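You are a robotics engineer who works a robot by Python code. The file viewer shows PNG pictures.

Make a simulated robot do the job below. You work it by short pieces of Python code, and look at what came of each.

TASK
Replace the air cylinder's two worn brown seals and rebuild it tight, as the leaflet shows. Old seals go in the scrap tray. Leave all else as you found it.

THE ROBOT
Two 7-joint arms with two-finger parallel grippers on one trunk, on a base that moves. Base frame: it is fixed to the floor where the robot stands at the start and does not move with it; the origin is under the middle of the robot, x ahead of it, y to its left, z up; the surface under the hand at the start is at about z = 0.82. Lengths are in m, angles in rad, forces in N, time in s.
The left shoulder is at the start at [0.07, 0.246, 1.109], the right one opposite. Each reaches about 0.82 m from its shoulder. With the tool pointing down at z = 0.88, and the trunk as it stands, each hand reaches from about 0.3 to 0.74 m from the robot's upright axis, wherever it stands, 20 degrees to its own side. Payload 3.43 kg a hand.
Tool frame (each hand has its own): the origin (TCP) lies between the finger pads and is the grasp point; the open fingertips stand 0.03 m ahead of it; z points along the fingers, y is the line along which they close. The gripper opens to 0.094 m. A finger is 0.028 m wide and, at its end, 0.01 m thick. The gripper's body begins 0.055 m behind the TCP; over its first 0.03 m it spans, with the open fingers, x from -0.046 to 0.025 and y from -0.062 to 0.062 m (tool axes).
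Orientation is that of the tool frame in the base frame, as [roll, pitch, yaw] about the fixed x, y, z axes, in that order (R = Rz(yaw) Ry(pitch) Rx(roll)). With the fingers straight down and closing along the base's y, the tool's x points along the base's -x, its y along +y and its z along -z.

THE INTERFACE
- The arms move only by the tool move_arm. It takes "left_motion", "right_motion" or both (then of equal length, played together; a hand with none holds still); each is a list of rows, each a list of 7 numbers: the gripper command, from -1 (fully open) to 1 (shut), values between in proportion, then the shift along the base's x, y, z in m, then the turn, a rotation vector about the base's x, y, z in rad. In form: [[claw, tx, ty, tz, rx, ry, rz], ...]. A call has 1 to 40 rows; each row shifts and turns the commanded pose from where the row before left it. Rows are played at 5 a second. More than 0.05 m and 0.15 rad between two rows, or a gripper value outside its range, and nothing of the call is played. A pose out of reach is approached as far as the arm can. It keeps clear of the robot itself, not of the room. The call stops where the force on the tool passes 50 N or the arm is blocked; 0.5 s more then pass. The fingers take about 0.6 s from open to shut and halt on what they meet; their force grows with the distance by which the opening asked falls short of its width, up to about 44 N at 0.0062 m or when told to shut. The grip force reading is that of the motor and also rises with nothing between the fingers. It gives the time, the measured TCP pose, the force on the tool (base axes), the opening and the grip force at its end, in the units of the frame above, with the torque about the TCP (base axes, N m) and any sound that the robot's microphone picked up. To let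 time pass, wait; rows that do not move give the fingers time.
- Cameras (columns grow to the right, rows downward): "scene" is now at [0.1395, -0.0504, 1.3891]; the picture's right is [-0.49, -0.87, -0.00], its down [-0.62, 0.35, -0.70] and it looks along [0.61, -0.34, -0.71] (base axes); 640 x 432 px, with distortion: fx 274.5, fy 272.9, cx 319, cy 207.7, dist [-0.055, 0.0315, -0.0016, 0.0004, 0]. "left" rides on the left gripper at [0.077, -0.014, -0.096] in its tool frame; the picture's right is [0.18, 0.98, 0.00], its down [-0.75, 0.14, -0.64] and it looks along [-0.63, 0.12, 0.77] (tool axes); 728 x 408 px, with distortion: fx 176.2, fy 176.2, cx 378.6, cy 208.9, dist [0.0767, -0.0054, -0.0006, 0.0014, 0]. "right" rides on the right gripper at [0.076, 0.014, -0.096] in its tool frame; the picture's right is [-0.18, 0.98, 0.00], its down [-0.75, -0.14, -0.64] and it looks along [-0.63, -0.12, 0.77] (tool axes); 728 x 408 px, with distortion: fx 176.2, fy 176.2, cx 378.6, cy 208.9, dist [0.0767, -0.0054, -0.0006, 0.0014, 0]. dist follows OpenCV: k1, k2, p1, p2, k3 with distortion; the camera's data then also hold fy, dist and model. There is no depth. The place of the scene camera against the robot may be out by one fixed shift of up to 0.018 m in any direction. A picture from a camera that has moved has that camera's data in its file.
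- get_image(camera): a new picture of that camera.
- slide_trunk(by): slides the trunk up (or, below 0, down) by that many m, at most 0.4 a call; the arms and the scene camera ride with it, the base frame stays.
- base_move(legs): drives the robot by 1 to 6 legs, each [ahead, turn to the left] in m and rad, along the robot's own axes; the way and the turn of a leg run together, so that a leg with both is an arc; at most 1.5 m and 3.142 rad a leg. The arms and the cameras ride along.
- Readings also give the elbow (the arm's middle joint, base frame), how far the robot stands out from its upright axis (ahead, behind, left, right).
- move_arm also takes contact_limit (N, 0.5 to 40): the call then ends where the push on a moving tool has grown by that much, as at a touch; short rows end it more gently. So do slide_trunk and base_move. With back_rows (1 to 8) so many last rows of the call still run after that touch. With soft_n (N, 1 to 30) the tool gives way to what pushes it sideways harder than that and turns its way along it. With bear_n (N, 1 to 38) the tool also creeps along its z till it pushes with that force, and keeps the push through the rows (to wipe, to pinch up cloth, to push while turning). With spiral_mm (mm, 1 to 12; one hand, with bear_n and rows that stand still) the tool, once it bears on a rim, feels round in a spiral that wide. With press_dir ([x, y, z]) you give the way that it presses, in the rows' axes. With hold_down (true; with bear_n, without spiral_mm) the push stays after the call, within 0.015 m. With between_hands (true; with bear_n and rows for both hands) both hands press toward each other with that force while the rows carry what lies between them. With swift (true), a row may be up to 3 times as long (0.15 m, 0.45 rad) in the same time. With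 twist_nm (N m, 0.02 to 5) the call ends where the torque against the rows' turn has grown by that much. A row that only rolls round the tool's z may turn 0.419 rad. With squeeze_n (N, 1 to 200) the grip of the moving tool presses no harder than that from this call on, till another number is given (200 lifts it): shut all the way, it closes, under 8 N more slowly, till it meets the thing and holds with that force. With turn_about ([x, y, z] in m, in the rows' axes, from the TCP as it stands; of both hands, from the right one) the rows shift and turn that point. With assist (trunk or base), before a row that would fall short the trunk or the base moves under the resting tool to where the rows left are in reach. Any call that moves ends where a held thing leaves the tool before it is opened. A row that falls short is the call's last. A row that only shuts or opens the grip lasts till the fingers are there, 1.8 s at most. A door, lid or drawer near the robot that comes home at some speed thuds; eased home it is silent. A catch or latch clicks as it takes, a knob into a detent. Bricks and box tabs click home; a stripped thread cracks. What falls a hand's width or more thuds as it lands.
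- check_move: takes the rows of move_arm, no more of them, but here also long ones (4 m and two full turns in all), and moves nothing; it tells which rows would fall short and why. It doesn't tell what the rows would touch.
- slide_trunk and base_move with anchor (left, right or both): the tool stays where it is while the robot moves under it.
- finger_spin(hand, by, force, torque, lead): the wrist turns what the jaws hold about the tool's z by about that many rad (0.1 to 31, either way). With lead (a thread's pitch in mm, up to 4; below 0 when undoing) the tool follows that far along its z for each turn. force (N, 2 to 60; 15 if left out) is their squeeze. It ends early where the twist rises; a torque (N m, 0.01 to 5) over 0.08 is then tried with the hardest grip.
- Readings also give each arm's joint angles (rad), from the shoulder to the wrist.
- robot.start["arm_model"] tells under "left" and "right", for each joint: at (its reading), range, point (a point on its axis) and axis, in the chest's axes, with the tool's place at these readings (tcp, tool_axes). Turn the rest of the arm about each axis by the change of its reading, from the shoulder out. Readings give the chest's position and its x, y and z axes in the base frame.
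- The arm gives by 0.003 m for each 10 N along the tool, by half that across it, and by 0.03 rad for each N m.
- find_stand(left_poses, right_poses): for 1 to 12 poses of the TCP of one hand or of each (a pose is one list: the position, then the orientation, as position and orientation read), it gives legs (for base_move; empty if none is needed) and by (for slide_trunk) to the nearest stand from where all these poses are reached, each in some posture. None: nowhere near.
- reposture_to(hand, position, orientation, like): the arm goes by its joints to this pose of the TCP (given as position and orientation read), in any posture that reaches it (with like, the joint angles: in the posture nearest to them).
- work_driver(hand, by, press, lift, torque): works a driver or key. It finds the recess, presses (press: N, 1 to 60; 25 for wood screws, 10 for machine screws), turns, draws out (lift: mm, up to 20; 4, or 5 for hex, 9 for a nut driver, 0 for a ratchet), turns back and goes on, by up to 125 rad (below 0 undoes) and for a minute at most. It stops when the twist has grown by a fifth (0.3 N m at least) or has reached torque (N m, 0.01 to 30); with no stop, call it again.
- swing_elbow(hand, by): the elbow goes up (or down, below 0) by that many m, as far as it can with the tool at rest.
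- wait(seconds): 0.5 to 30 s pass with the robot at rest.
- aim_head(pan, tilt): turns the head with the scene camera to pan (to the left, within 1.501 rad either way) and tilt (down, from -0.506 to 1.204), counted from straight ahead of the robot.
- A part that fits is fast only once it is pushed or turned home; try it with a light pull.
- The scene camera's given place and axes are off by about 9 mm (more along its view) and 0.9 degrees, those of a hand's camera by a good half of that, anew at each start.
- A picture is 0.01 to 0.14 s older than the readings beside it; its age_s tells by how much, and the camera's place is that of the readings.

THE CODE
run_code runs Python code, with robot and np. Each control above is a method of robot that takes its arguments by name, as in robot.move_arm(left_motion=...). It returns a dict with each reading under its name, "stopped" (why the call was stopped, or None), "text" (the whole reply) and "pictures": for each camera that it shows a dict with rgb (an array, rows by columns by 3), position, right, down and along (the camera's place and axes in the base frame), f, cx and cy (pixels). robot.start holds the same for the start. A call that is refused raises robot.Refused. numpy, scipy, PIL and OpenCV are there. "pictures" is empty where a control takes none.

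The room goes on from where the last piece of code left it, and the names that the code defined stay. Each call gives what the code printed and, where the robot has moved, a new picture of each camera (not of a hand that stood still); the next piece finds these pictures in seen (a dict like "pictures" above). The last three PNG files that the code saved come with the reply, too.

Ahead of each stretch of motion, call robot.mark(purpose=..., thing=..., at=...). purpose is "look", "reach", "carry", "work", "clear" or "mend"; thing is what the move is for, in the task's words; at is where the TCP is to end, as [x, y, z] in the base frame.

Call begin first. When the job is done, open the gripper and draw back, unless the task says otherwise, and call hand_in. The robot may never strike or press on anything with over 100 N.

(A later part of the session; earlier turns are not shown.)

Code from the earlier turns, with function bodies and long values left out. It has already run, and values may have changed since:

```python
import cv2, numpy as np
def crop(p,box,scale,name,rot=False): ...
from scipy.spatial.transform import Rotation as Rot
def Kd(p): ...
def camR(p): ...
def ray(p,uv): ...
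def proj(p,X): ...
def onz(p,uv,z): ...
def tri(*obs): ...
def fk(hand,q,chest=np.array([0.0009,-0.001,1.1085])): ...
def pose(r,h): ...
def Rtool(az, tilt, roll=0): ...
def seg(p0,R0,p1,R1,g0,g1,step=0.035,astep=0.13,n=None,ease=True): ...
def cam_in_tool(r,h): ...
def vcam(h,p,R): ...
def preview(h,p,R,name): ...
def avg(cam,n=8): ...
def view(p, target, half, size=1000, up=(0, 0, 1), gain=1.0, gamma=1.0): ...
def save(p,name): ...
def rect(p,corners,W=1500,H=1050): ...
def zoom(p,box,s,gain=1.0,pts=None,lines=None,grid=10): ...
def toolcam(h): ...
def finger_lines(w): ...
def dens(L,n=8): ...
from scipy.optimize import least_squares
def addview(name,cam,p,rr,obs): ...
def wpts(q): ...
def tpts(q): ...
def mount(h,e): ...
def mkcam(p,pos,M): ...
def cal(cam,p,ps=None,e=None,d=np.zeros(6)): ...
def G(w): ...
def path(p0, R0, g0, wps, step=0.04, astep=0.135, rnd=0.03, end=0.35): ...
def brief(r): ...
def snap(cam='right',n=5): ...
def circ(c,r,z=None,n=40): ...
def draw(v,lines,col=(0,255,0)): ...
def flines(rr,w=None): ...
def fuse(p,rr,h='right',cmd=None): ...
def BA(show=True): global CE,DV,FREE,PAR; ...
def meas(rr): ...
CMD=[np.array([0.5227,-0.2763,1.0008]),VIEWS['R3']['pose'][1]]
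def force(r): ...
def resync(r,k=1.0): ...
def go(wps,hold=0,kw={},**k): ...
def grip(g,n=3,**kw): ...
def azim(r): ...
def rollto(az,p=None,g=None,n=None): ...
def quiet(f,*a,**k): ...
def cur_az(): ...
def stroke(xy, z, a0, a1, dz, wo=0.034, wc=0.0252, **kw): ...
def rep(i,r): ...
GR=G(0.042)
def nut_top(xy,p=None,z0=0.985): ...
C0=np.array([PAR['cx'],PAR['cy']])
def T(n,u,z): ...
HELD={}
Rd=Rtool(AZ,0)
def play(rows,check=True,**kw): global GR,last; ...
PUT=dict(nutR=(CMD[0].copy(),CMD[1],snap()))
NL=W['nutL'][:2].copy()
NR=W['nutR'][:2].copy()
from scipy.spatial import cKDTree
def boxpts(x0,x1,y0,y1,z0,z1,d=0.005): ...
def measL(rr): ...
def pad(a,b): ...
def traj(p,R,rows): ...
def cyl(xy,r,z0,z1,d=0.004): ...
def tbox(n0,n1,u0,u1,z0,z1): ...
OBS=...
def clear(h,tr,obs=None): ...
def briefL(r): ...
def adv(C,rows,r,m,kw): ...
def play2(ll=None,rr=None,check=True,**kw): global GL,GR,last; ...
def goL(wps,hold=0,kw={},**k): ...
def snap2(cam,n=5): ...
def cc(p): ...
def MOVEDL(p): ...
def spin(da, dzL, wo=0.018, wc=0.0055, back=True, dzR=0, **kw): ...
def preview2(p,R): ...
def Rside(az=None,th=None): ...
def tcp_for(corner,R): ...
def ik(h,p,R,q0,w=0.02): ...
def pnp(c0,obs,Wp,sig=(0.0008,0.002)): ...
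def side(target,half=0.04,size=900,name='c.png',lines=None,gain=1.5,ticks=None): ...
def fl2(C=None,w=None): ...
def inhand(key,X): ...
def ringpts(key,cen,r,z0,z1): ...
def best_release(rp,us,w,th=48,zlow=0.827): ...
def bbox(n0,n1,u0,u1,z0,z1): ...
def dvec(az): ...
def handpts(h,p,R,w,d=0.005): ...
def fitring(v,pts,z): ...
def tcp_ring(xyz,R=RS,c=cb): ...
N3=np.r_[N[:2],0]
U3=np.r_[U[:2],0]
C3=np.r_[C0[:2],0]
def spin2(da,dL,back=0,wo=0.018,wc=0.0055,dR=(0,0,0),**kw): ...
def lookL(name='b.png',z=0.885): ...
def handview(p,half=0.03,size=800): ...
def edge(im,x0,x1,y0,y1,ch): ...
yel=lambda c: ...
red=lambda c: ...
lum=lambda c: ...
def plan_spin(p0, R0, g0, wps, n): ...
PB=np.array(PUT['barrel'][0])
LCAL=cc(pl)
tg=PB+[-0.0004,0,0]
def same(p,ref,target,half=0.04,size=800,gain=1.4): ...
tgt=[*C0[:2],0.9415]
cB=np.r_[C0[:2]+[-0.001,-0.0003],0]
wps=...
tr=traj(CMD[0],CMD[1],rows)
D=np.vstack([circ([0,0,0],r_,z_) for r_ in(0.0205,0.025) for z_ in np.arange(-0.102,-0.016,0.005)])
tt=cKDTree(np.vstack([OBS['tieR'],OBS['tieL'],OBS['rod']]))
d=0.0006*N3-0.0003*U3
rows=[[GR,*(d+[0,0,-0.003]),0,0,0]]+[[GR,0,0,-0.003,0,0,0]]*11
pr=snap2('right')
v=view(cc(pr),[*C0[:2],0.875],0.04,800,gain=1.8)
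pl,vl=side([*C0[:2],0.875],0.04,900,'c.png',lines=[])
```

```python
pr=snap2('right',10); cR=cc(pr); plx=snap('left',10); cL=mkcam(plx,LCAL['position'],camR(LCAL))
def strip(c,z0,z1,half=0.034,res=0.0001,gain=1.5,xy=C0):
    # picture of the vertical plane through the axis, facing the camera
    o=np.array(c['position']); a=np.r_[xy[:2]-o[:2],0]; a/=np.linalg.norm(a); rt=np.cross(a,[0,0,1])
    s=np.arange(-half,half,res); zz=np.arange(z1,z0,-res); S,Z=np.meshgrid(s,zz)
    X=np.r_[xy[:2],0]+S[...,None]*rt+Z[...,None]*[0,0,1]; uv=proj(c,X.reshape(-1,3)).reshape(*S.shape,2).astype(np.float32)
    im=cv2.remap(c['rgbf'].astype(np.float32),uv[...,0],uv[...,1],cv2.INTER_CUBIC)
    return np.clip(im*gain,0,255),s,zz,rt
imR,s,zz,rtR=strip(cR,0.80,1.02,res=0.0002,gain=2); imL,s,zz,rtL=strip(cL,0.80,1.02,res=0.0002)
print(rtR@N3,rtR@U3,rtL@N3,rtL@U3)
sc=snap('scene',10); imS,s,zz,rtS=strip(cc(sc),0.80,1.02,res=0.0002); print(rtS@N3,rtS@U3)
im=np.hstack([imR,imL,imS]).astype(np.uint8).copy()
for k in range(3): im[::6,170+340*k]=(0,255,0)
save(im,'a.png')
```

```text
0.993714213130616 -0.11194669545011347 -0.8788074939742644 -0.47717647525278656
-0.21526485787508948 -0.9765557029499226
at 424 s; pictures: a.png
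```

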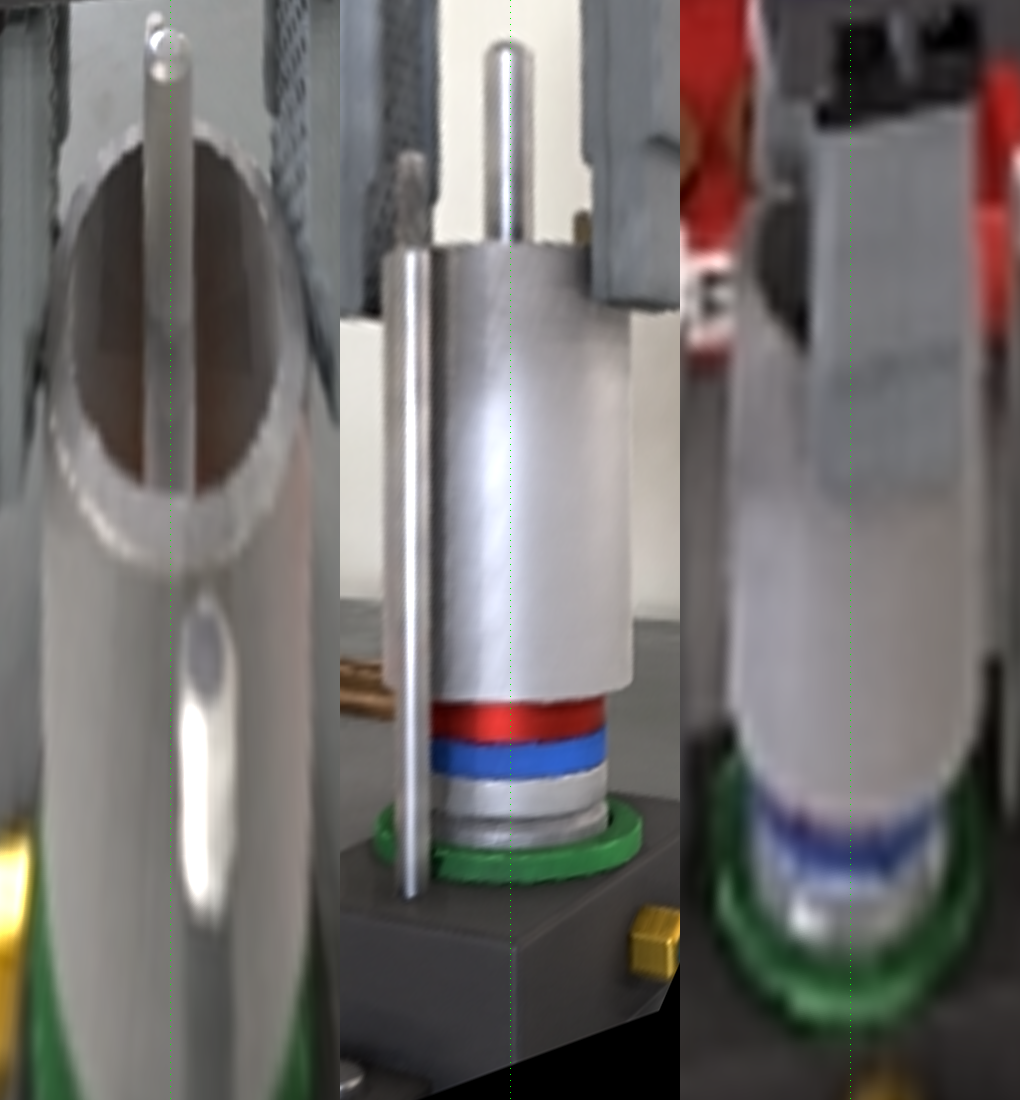

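```python
d=-0.0009*N3+0.0013*U3
rows=[[GR,*(d+[0,0,0.0005]),0,0,0],[GR,0,0,0,0,0,0]]+[[GR,0,0,-0.0025,0,0,0]]*3
r=play(rows,contact_limit=4)
def strips(name='a.png',z0=0.80,z1=1.02,xy=C0):
    pr=snap2('right',6); plx=snap('left',6); cL=mkcam(plx,LCAL['position'],camR(LCAL)); sc=snap('scene',6)
    im=np.hstack([strip(cc(pr),z0,z1,res=0.0002,gain=2,xy=xy)[0],strip(cL,z0,z1,res=0.0002,xy=xy)[0],strip(cc(sc),z0,z1,res=0.0002,xy=xy)[0]]).astype(np.uint8).copy()
    for k in range(3): im[::6,170+340*k]=(0,255,0)
    save(im,name)
strips()
```

```text
t 425.2 stop None p [ 0.5311 -0.2392  0.9763] z-axis [-0.0049 -0.005  -1.    ] F [0.0, -0.1, -1.5] T [0.01, 0.02, -0.02] w 0.0494 gf 43.3 q [2.122, 0.805, 1.016, 1.665, 1.415, 1.696, 2.026] elb [0.2637, -0.4374, 1.2081]
    right joints allow a turn about the tool's z of: [1.047, -4.887]
   cmd [ 0.5297 -0.2393  0.9789] meas-cmd mm [ 1.5  0.3 -2. ] mrad [-4.8  3.7 -0.6] rows 5
at 425 s; pictures: scene, right, a.png
```

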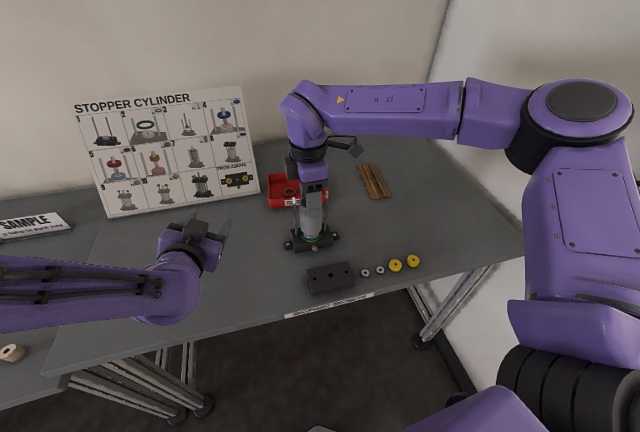

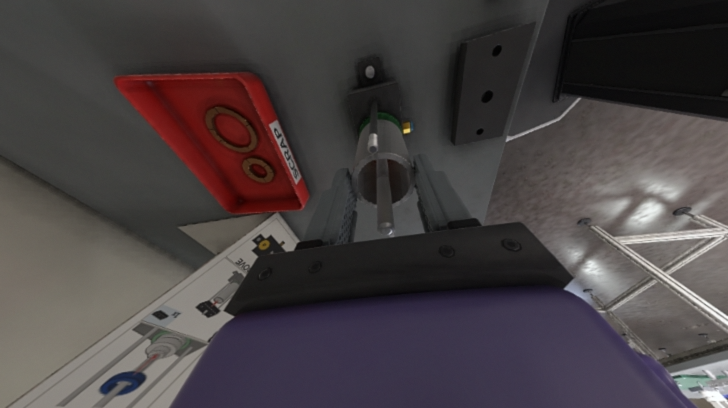

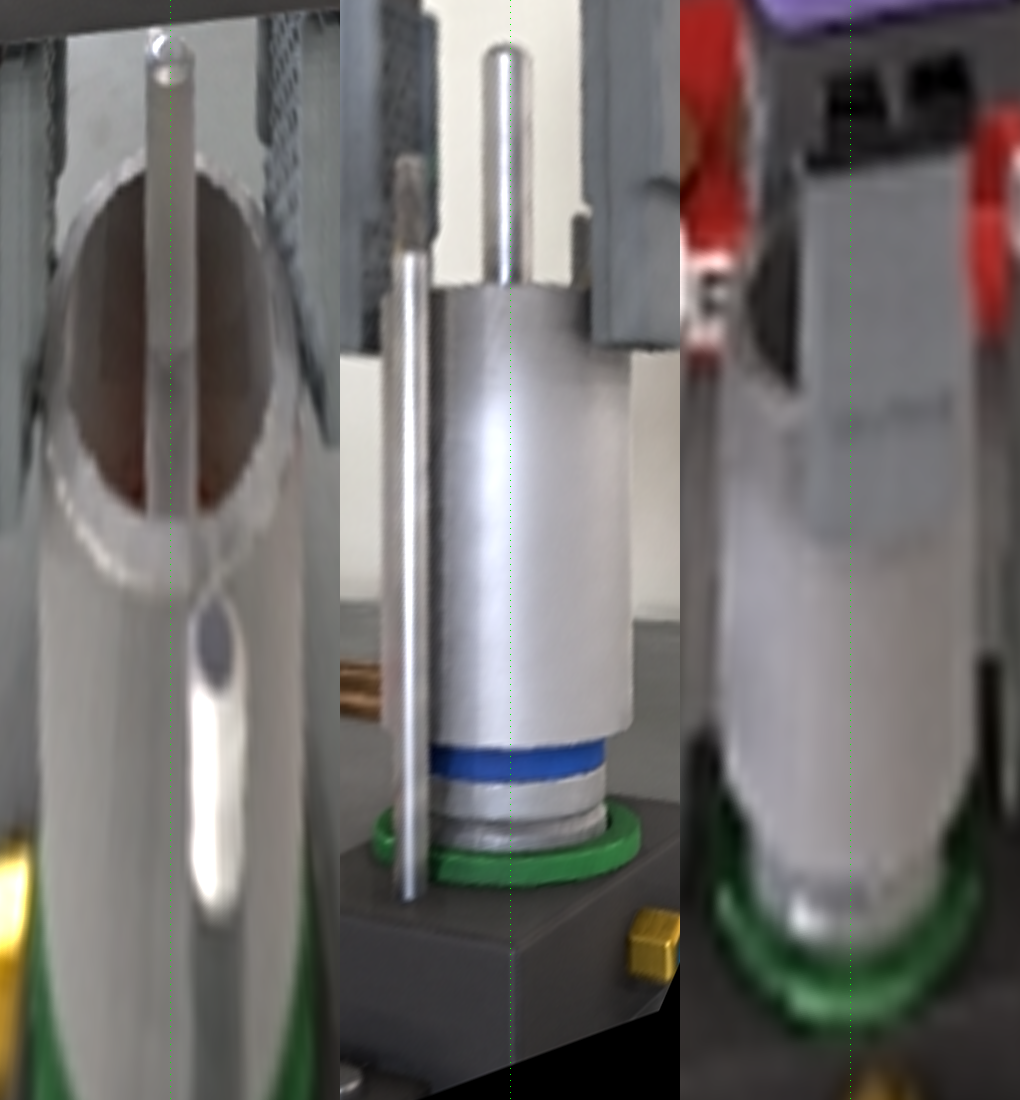

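```python
CMD[0][2]-=0.002
rows=[[GR,0,0,-0.0025,0,0,0]]*9
r=play(rows,contact_limit=5)
strips()
pl,vl=side([*C0[:2],0.865],0.04,900,'c.png',lines=[])
```

```text
t 427.9 stop stopped in row 9 (right hand): the force on the tool changed by as much as was asked; the commanded pose now lies on the row's line, as far along as the tool got p [ 0.5309 -0.2388  0.9587] z-axis [-0.0049 -0.0049 -1.    ] F [0.4, 0.3, 0.0] T [0.0, -0.07, -0.04] w 0.0494 gf 43.2 q [2.086, 0.808, 1.011, 1.672, 1.408, 1.653, 2.051] elb [0.2674, -0.4377, 1.2034]
    right joints allow a turn about the tool's z of: [0.873, -5.061]
    stopped in row 9 (right hand): the force on the tool changed by as much as was asked; the commanded pose now lies on the row's line, as far along as the tool got
   cmd [ 0.5297 -0.2393  0.9587] meas-cmd mm [ 1.4  0.5 -0. ] mrad [-4.4  4.3 -1.5] rows 9
at 428 s; pictures: scene, right, a.png, c.png
```

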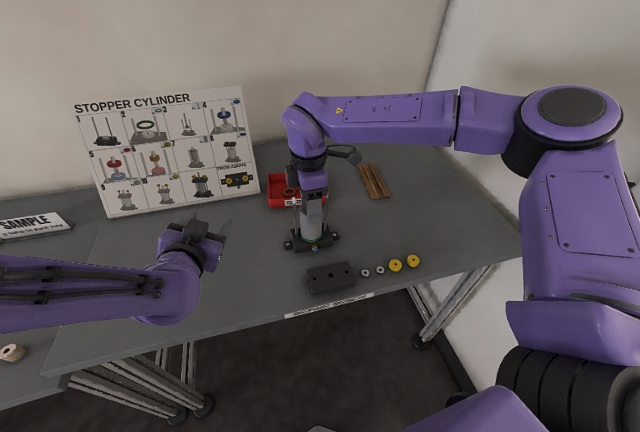

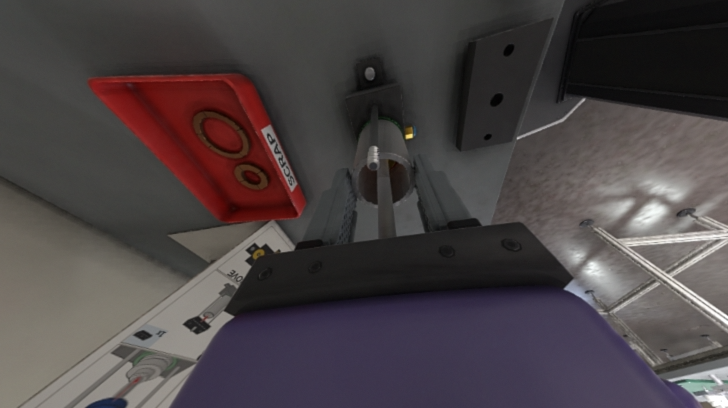

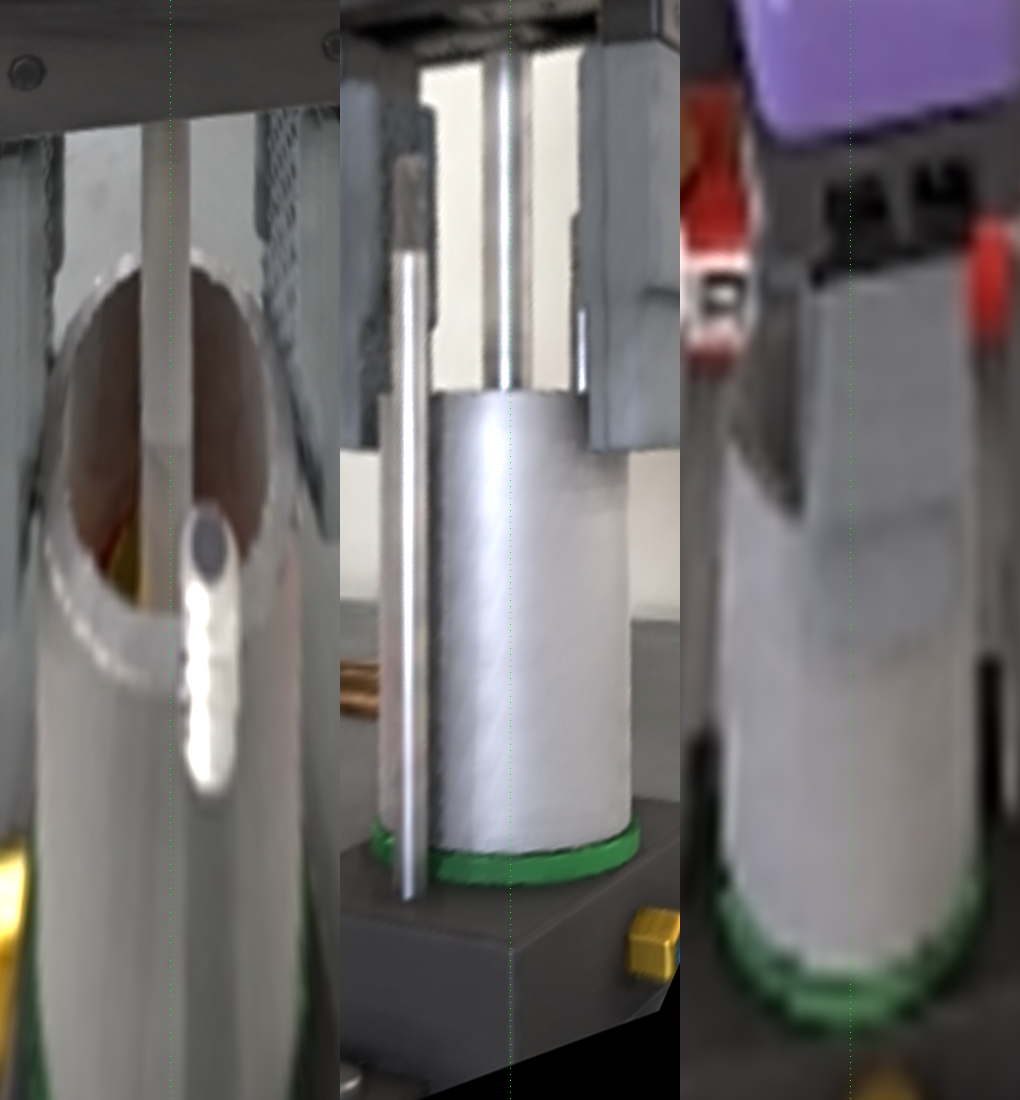

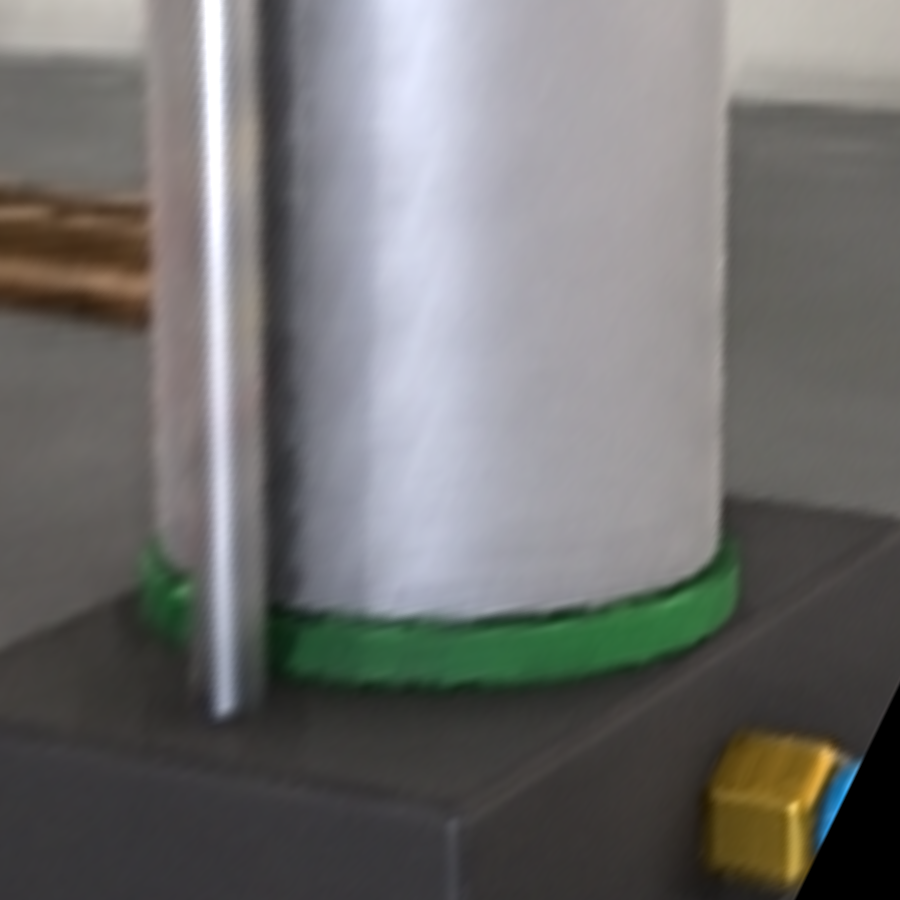

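```python
CMD[0][2]-=0.001
PP=np.array(PUT['plate'][0]); print(PP,PUT['plate'][2]['rr']['right_position'],(PUT['plate'][1]*Rd.inv()).as_rotvec())
robot.mark(purpose='clear',thing='barrel',at=[*C0[:2].tolist(),1.06])
r=grip(G(0.066),2)
preP=PP+[0,0,0.028]
wps=[(np.r_[CMD[0][:2],1.065],None,G(0.068)),(np.r_[PP[:2]*0.65+CMD[0][:2]*0.35,1.06],None,None),(PP+[0,0,0.11],None,None),(preP,Rd,None)]
rows=path(CMD[0],CMD[1],GR,wps,step=0.036,rnd=0.02)
OBS['barrelC']=np.vstack([circ(C3,0.025,z_) for z_ in np.arange(0.856,0.9416,0.005)])
cl=clear('right',traj(CMD[0],CMD[1],rows),{k:OBS[k] for k in('tieL','tieR','rod','barrelC','base')}); print(cl); assert min(cl.values())>0.005
robot.mark(purpose='reach',thing='cap plate',at=PP.tolist())
r=play(rows+[[rows[-1][0],0,0,0,0,0,0]])
pr=snap2('right')
def plate_lines(c,z,ang=0):
    R=Rot.from_euler('z',ang); c=np.r_[c[:2],z]
    L=[circ(c,0.006),circ(c+R.apply(0.0358*U3),0.0037),circ(c-R.apply(0.0358*U3),0.0037)]
    return L
v=view(cc(pr),[*PP[:2],0.8445],0.07,1000,gain=2.2); save(draw(v,fl2()+plate_lines(PP,0.8445)),'a.png')
pp=PUT['plate'][2]; v0=view(cc(pp),[*PP[:2],0.8445],0.07,1000,gain=2.2); save(draw(v0,plate_lines(PP,0.8445)),'b.png')
```

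```text
[ 0.4107 -0.2256  0.8583] [0.4099, -0.2249, 0.8571] [0. 0. 0.]
t 428.7 stop None p [ 0.531  -0.2389  0.9584] z-axis [-0.0049 -0.0049 -1.    ] F [-0.5, -0.2, -0.1] T [0.01, -0.02, -0.01] w 0.0661 gf 0.1 q [2.086, 0.808, 1.011, 1.672, 1.408, 1.653, 2.051] elb [0.2674, -0.4377, 1.2034]
    right_mean force: [-0.1, 0.1, 0.34]
    right joints allow a turn about the tool's z of: [0.873, -5.061]
   cmd [ 0.5297 -0.2393  0.9577] meas-cmd mm [1.4 0.5 0.8] mrad [-4.4  4.3 -1.5] rows 2
{'table': 0.0363, 'tieL': 0.0346, 'tieR': 0.0353, 'rod': 0.0197, 'barrelC': 0.0077, 'base': 0.048}
t 431.9 stop None p [ 0.4138 -0.2232  0.8873] z-axis [-0.0008 -0.0008 -1.    ] F [-0.2, -0.2, 0.4] T [-0.01, 0.01, -0.05] w 0.0679 gf 0.0 q [2.084, 1.038, 0.909, 2.175, 1.234, 1.496, 2.421] elb [0.2242, -0.4861, 1.1739]
    right joints allow a turn about the tool's z of: [0.524, -5.411]
   cmd [ 0.4107 -0.2256  0.8863] meas-cmd mm [2.4 2.2 0.5] mrad [-0.6  1.7 -3.8] rows 13
at 432 s; pictures: scene, right, a.png, b.png
```

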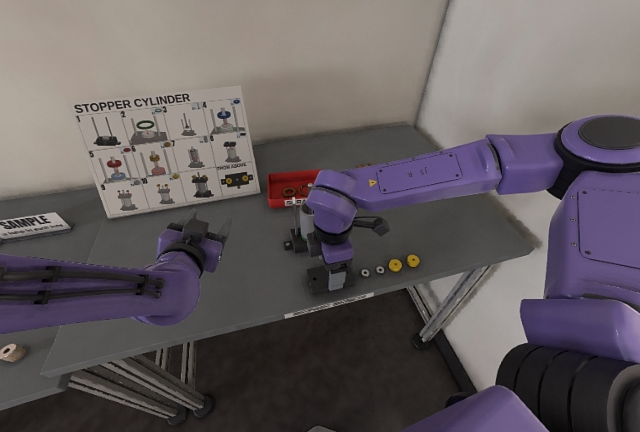

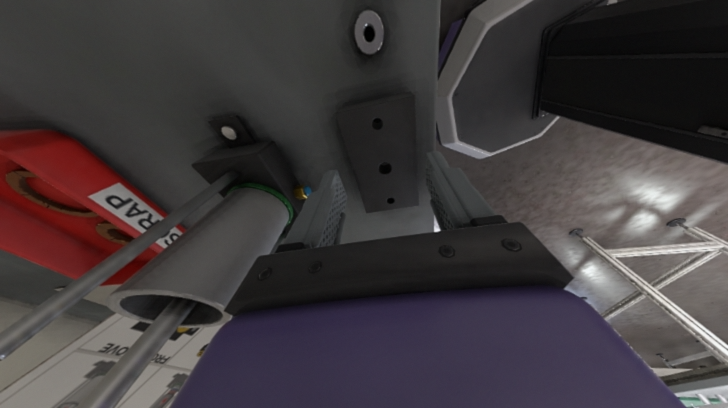

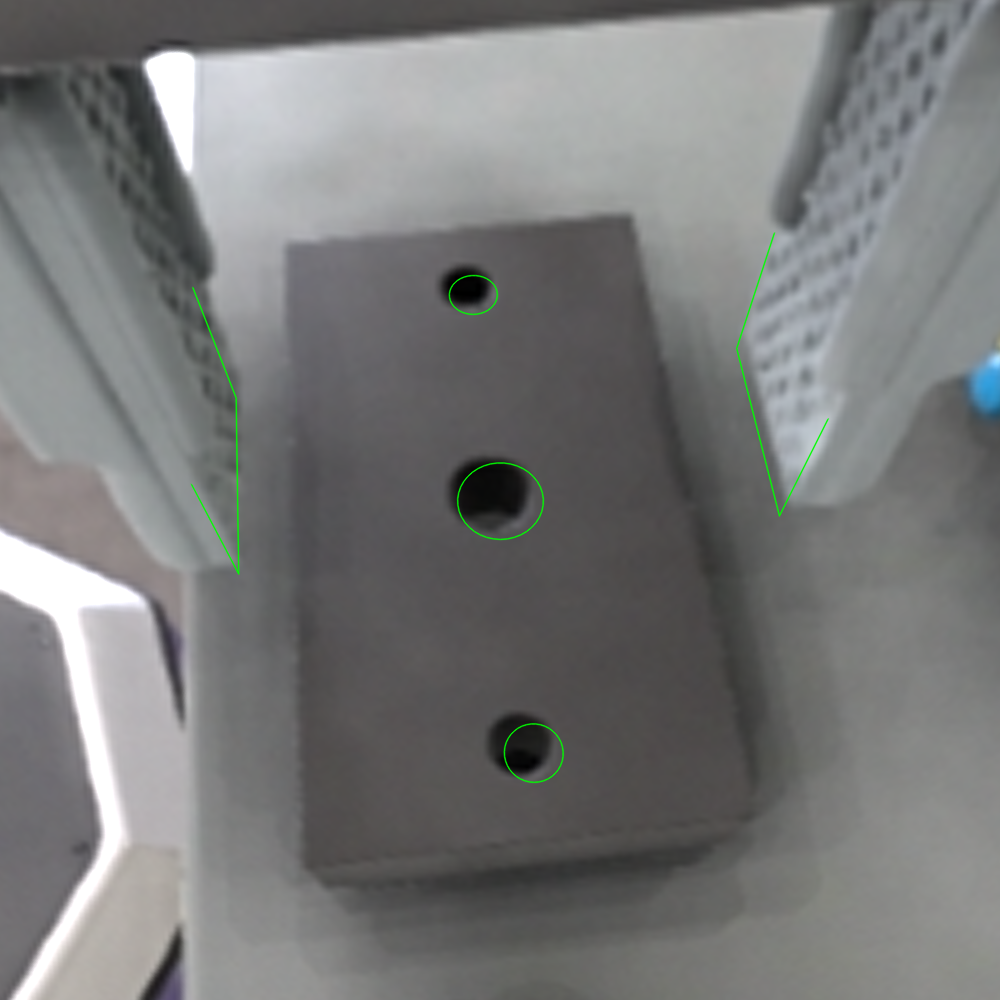

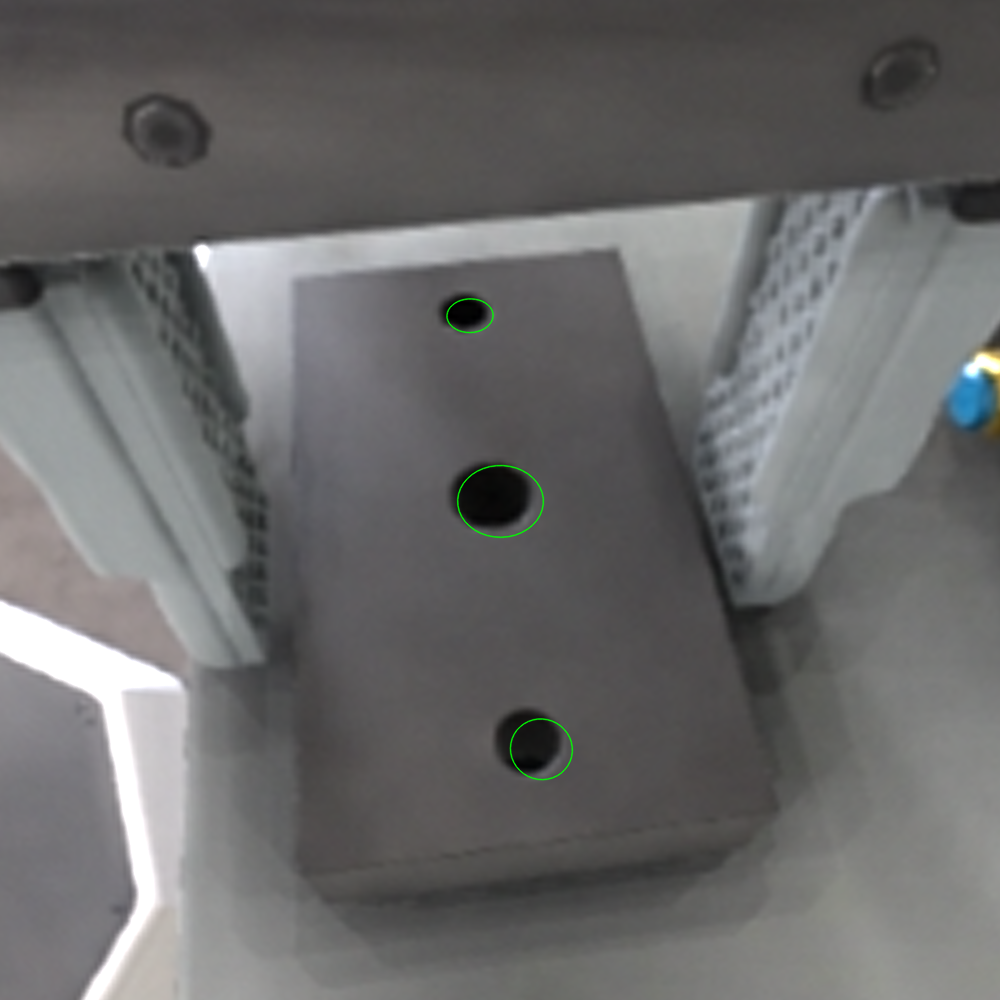

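```python
CMD[0]=CMD[0]+[0.0014,0.0008,0.0008]
tg=np.array([CMD[0][0]-0.0028,CMD[0][1]-0.0010,0.858])
rows=path(CMD[0],CMD[1],GR,[(tg+[0,0,0.016],Rd,None),(tg,Rd,G(0.066))],step=0.014,rnd=0.004)+[[G(0.049),0,0,0,0,0,0]]*3
r=play(rows)
pr=snap2('right'); HELD['plate3']=dict(cmd=[CMD[0].copy(),CMD[1]],pic=pr)
tgt=[*C0[:2],0.9585]
A=same(HELD['plate']['pic'],'plate',tgt,0.06,800,2.2);B=same(pr,'plate',tgt,0.06,800,2.2)
save(np.hstack([draw(A,plate_lines(C0,0.9585)),draw(B,plate_lines(C0,0.9585))]),'a.png')
```

```text
t 433.9 stop None p [ 0.4078 -0.2258  0.8558] z-axis [-0.0008 -0.0008 -1.    ] F [-0.4, 1.1, 0.1] T [-0.01, -0.03, -0.01] w 0.0558 gf 43.0 q [2.023, 1.035, 0.881, 2.175, 1.189, 1.426, 2.466] elb [0.2291, -0.4845, 1.1648]
    right_mean force: [-0.21, 0.27, -0.15]
    right joints allow a turn about the tool's z of: [0.524, -5.411]
   cmd [ 0.4093 -0.2258  0.858 ] meas-cmd mm [-1.4  0.1 -1.8] mrad [-0.5  1.3 -2.8] rows 7
at 434 s; pictures: scene, right, a.png
```

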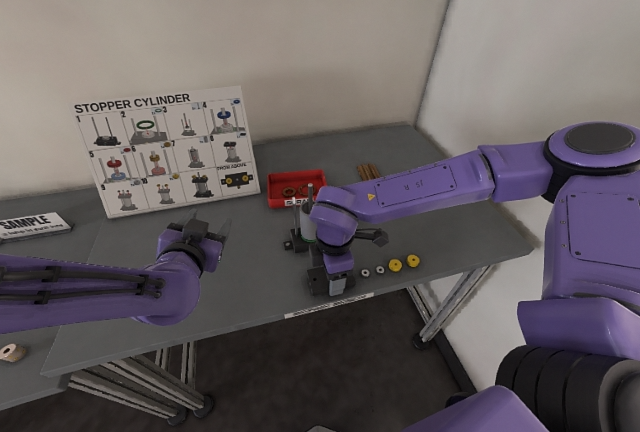

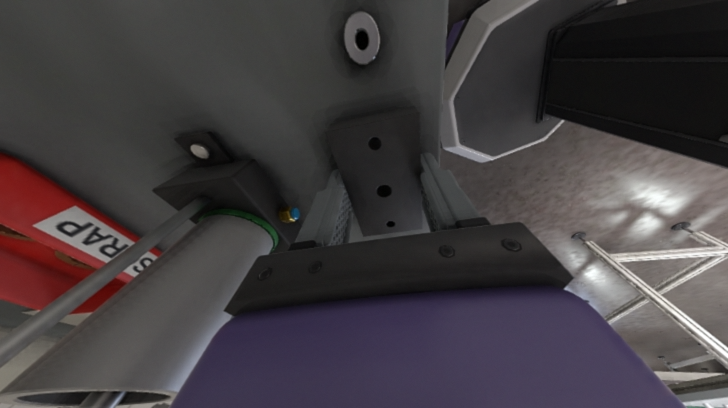

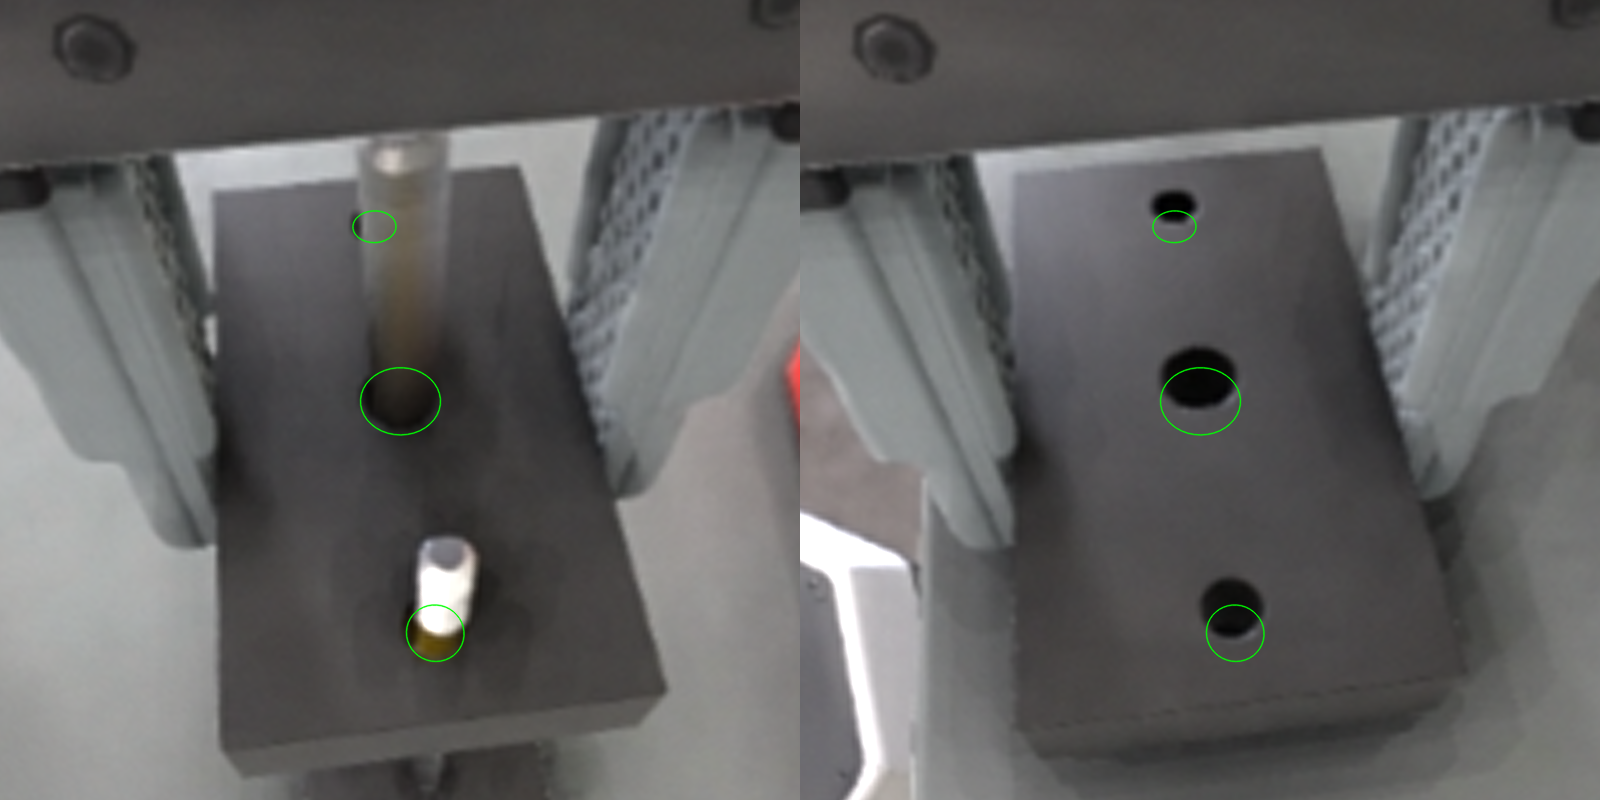

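```python
c0=[(213,193),(521,165),(666,689),(222,749)]; c1=[(213,174),(522,148),(667,672),(220,731)]
X0=np.array([onz(A,q,0.9585) for q in c0]); print(X0,X0.mean(0),np.linalg.norm(X0[0]-X0[1]),np.linalg.norm(X0[1]-X0[2]))
s=least_squares(lambda d:(proj(B,X0+d[0]*N3+d[1]*U3+[0,0,d[2]])-np.array(c1)).ravel(),np.zeros(3),x_scale=1e-3); print(s.x,s.fun.round(1))
for z in(0.9585,0.960,0.961):
    H=np.array([onz(B,q,z) for q in [(374,206),(398,377),(432,607)]]); print(z,[( ((h-C3)@N3).round(4),((h-C3)@U3).round(4)) for h in H])
```

```text
[[ 0.5157 -0.1876  0.9585]
 [ 0.5694 -0.2008  0.9585]
 [ 0.5461 -0.2918  0.9585]
 [ 0.4929 -0.2788  0.9585]] [ 0.531  -0.2397  0.9585] 0.05527971170650778 0.09390161345882496
[0.0002 0.0015 0.0025] [-1.7  2.  -0.2  0.2  1.9 -1.3 -0.5 -0.3]
0.9585 [(np.float64(0.0005), np.float64(0.0405)), (np.float64(0.0002), np.float64(0.0042)), (np.float64(0.0001), np.float64(-0.0324))]
0.96 [(np.float64(0.0004), np.float64(0.039)), (np.float64(0.0001), np.float64(0.0032)), (np.float64(0.0), np.float64(-0.033))]
0.961 [(np.float64(0.0003), np.float64(0.038)), (np.float64(0.0), np.float64(0.0025)), (np.float64(-0.0001), np.float64(-0.0333))]
at 434 s; pictures: none, as the robot has not moved
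```

```python
cP=C3-0.002*U3+[0.0002,0.0002,0]
robot.mark(purpose='carry',thing='cap plate',at=(cP+[0,0,0.970]).tolist())
wps=[(np.r_[CMD[0][:2],1.0],None,None),(np.r_[CMD[0][:2]*0.6+cP[:2]*0.4,1.068],None,None),(cP+[0,0,1.068],None,None),(cP+[0,0,1.0495],None,None)]
rows=path(CMD[0],CMD[1],GR,wps,step=0.034,rnd=0.02)
tr=traj(CMD[0],CMD[1],rows)
D=np.vstack([boxpts(-0.028,0.028,-0.047,0.047,-0.029,-0.011,0.004)@np.array([N3,U3,[0,0,1]]),circ([0,0,0],0.02,-0.0355),circ([0,0,0],0.006,-0.0355)])+0.002*U3
tt=cKDTree(np.vstack([OBS['tieR'],OBS['tieL'],OBS['rod'],OBS['barrelC']]))
dd=[round(tt.query(D+q)[0].min(),4) for q,R,w in tr]; print(dd); assert min(dd[:-1])>0.008
r=play(rows+[[GR,0,0,0,0,0,0]])
strips('a.png',0.93,1.06)
pr=snap2('right'); v=view(cc(pr),[*C0[:2],1.038],0.06,900,gain=2.2); save(draw(v,[np.array([[*xy[:2],0.98],[*xy[:2],1.038]]) for xy in (NR,NL,C0)]),'b.png')
pl,vl=side([*C0[:2],1.0],0.06,1000,'c.png',lines=[],gain=2.2)
```

```text
[np.float64(0.0683), np.float64(0.0683), np.float64(0.0683), np.float64(0.0683), np.float64(0.072), np.float64(0.0664), np.float64(0.0504), np.float64(0.0349), np.float64(0.0234), np.float64(0.0159), np.float64(0.0051)]
t 436.8 stop None p [ 0.5309 -0.2406  1.048 ] z-axis [-0.0028 -0.0003 -1.    ] F [-0.3, -0.3, -2.8] T [-0.02, 0.01, 0.04] w 0.0558 gf 43.8 q [2.258, 0.773, 1.014, 1.599, 1.457, 1.85, 1.908] elb [0.2537, -0.4306, 1.241]
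    right joints allow a turn about the tool's z of: [1.047, -4.887]
   cmd [ 0.5305 -0.2418  1.0495] meas-cmd mm [ 0.5  1.3 -1.1] mrad [-0.2  2.4 -1.4] rows 12
at 437 s; pictures: scene, right, a.png, b.png, c.png
```

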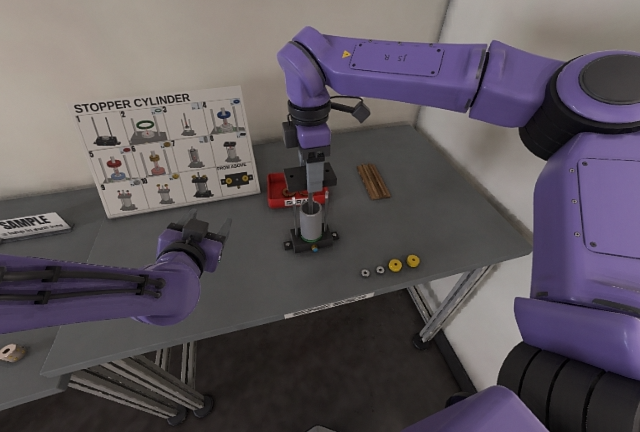

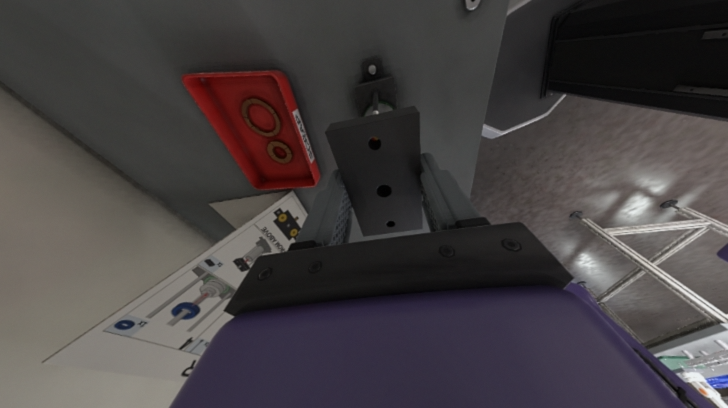

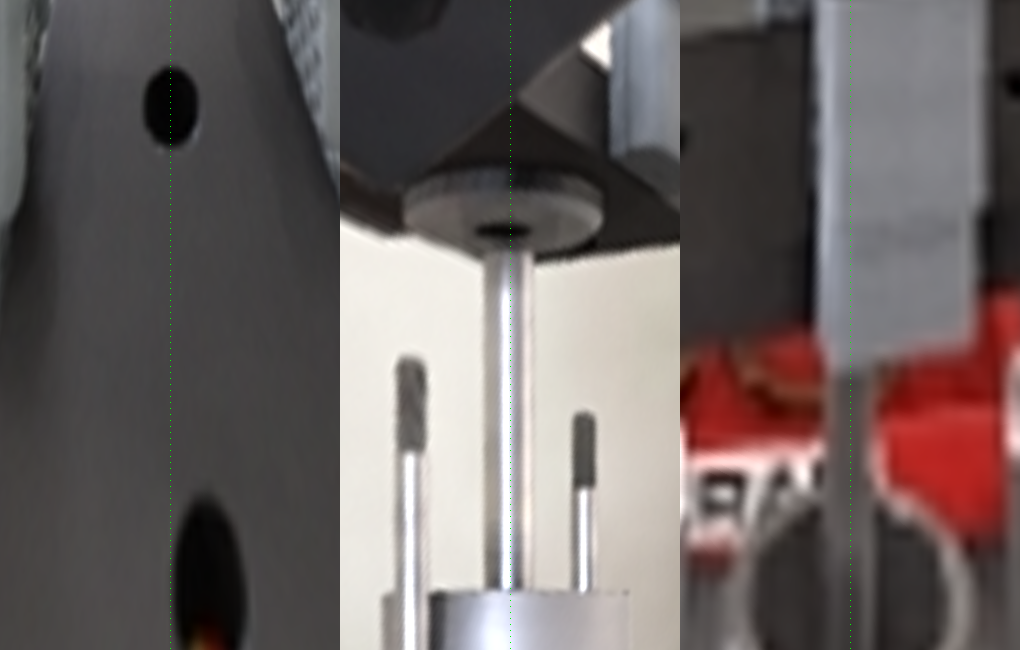

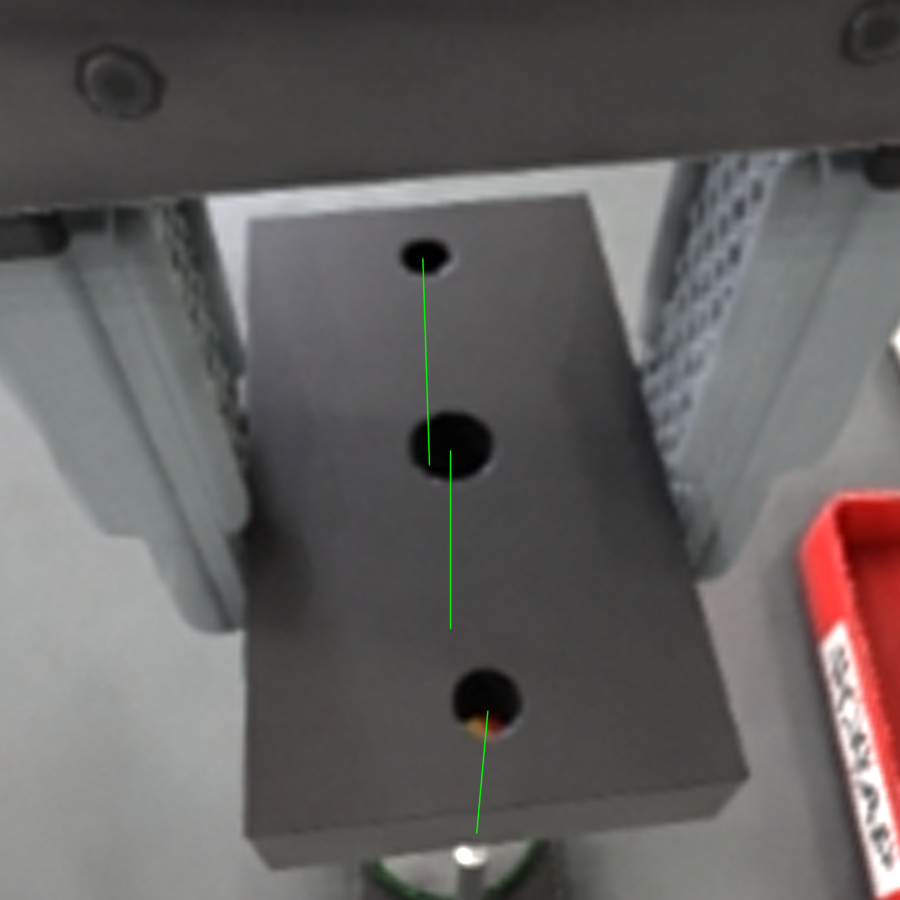

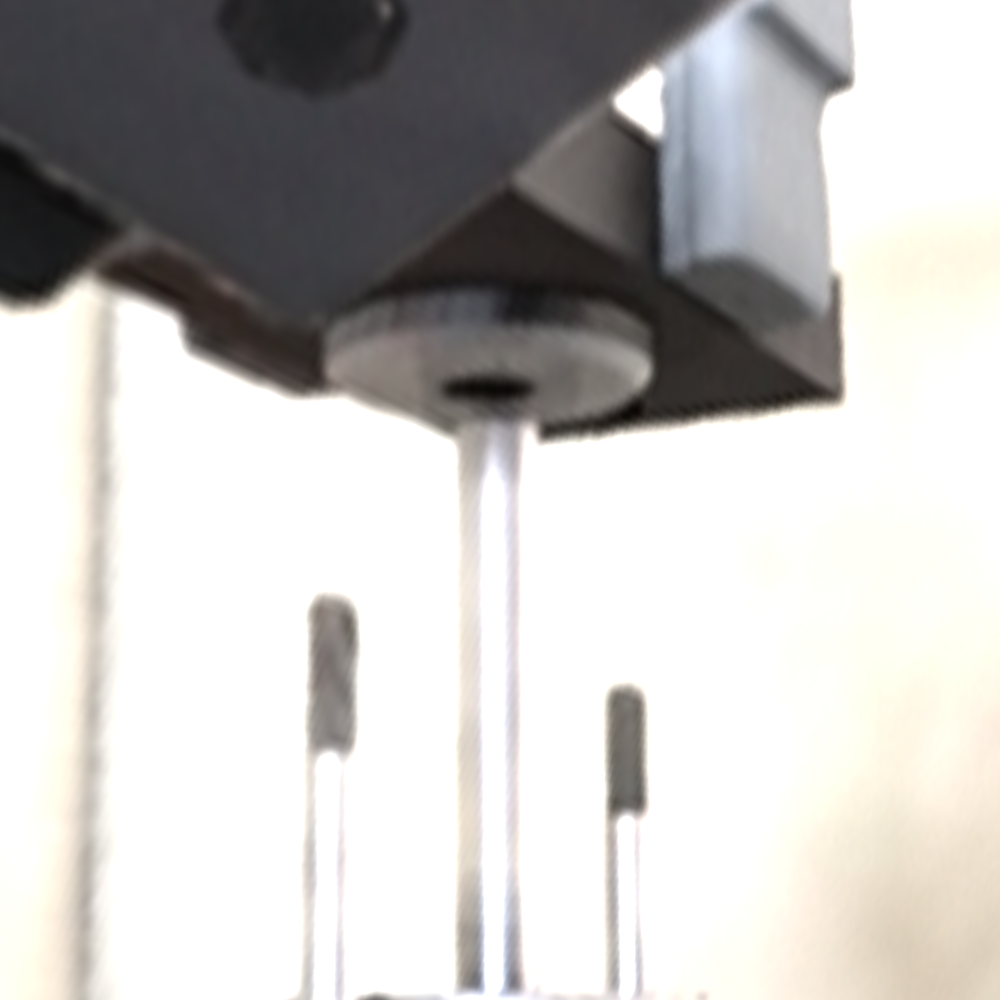

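```python
d=-0.0010*N3-0.0006*U3
rows=[[GR,*(d+[0,0,-0.001]),0,0,0]]+[[GR,0,0,-0.003,0,0,0]]*3+[[GR,0,0,-0.0045,0,0,0]]*5
r=play(rows,contact_limit=4)
strips('a.png',0.93,1.06)
pr=snap2('right'); v=view(cc(pr),[*C0[:2],1.005],0.06,900,gain=2.2); save(draw(v,[np.array([[*xy[:2],0.982],[*xy[:2],1.005]]) for xy in (NR,NL,C0)]),'b.png')
pl,vl=side([*C0[:2],0.98],0.06,1000,'c.png',lines=[],gain=2.0)
```

```text
t 439.0 stop None p [ 0.5313 -0.2426  1.0169] z-axis [-0.0028 -0.0003 -1.    ] F [1.1, 0.1, -2.8] T [0.02, 0.0, -0.02] w 0.0558 gf 44.3 q [2.208, 0.801, 1.007, 1.644, 1.443, 1.777, 1.963] elb [0.2553, -0.4384, 1.2266]
    right joints allow a turn about the tool's z of: [1.047, -4.887]
   cmd [ 0.5293 -0.2421  1.017 ] meas-cmd mm [ 1.1 -0.4 -0. ] mrad [-0.2  2.5 -2.4] rows 9
at 439 s; pictures: scene, right, a.png, b.png, c.png
```

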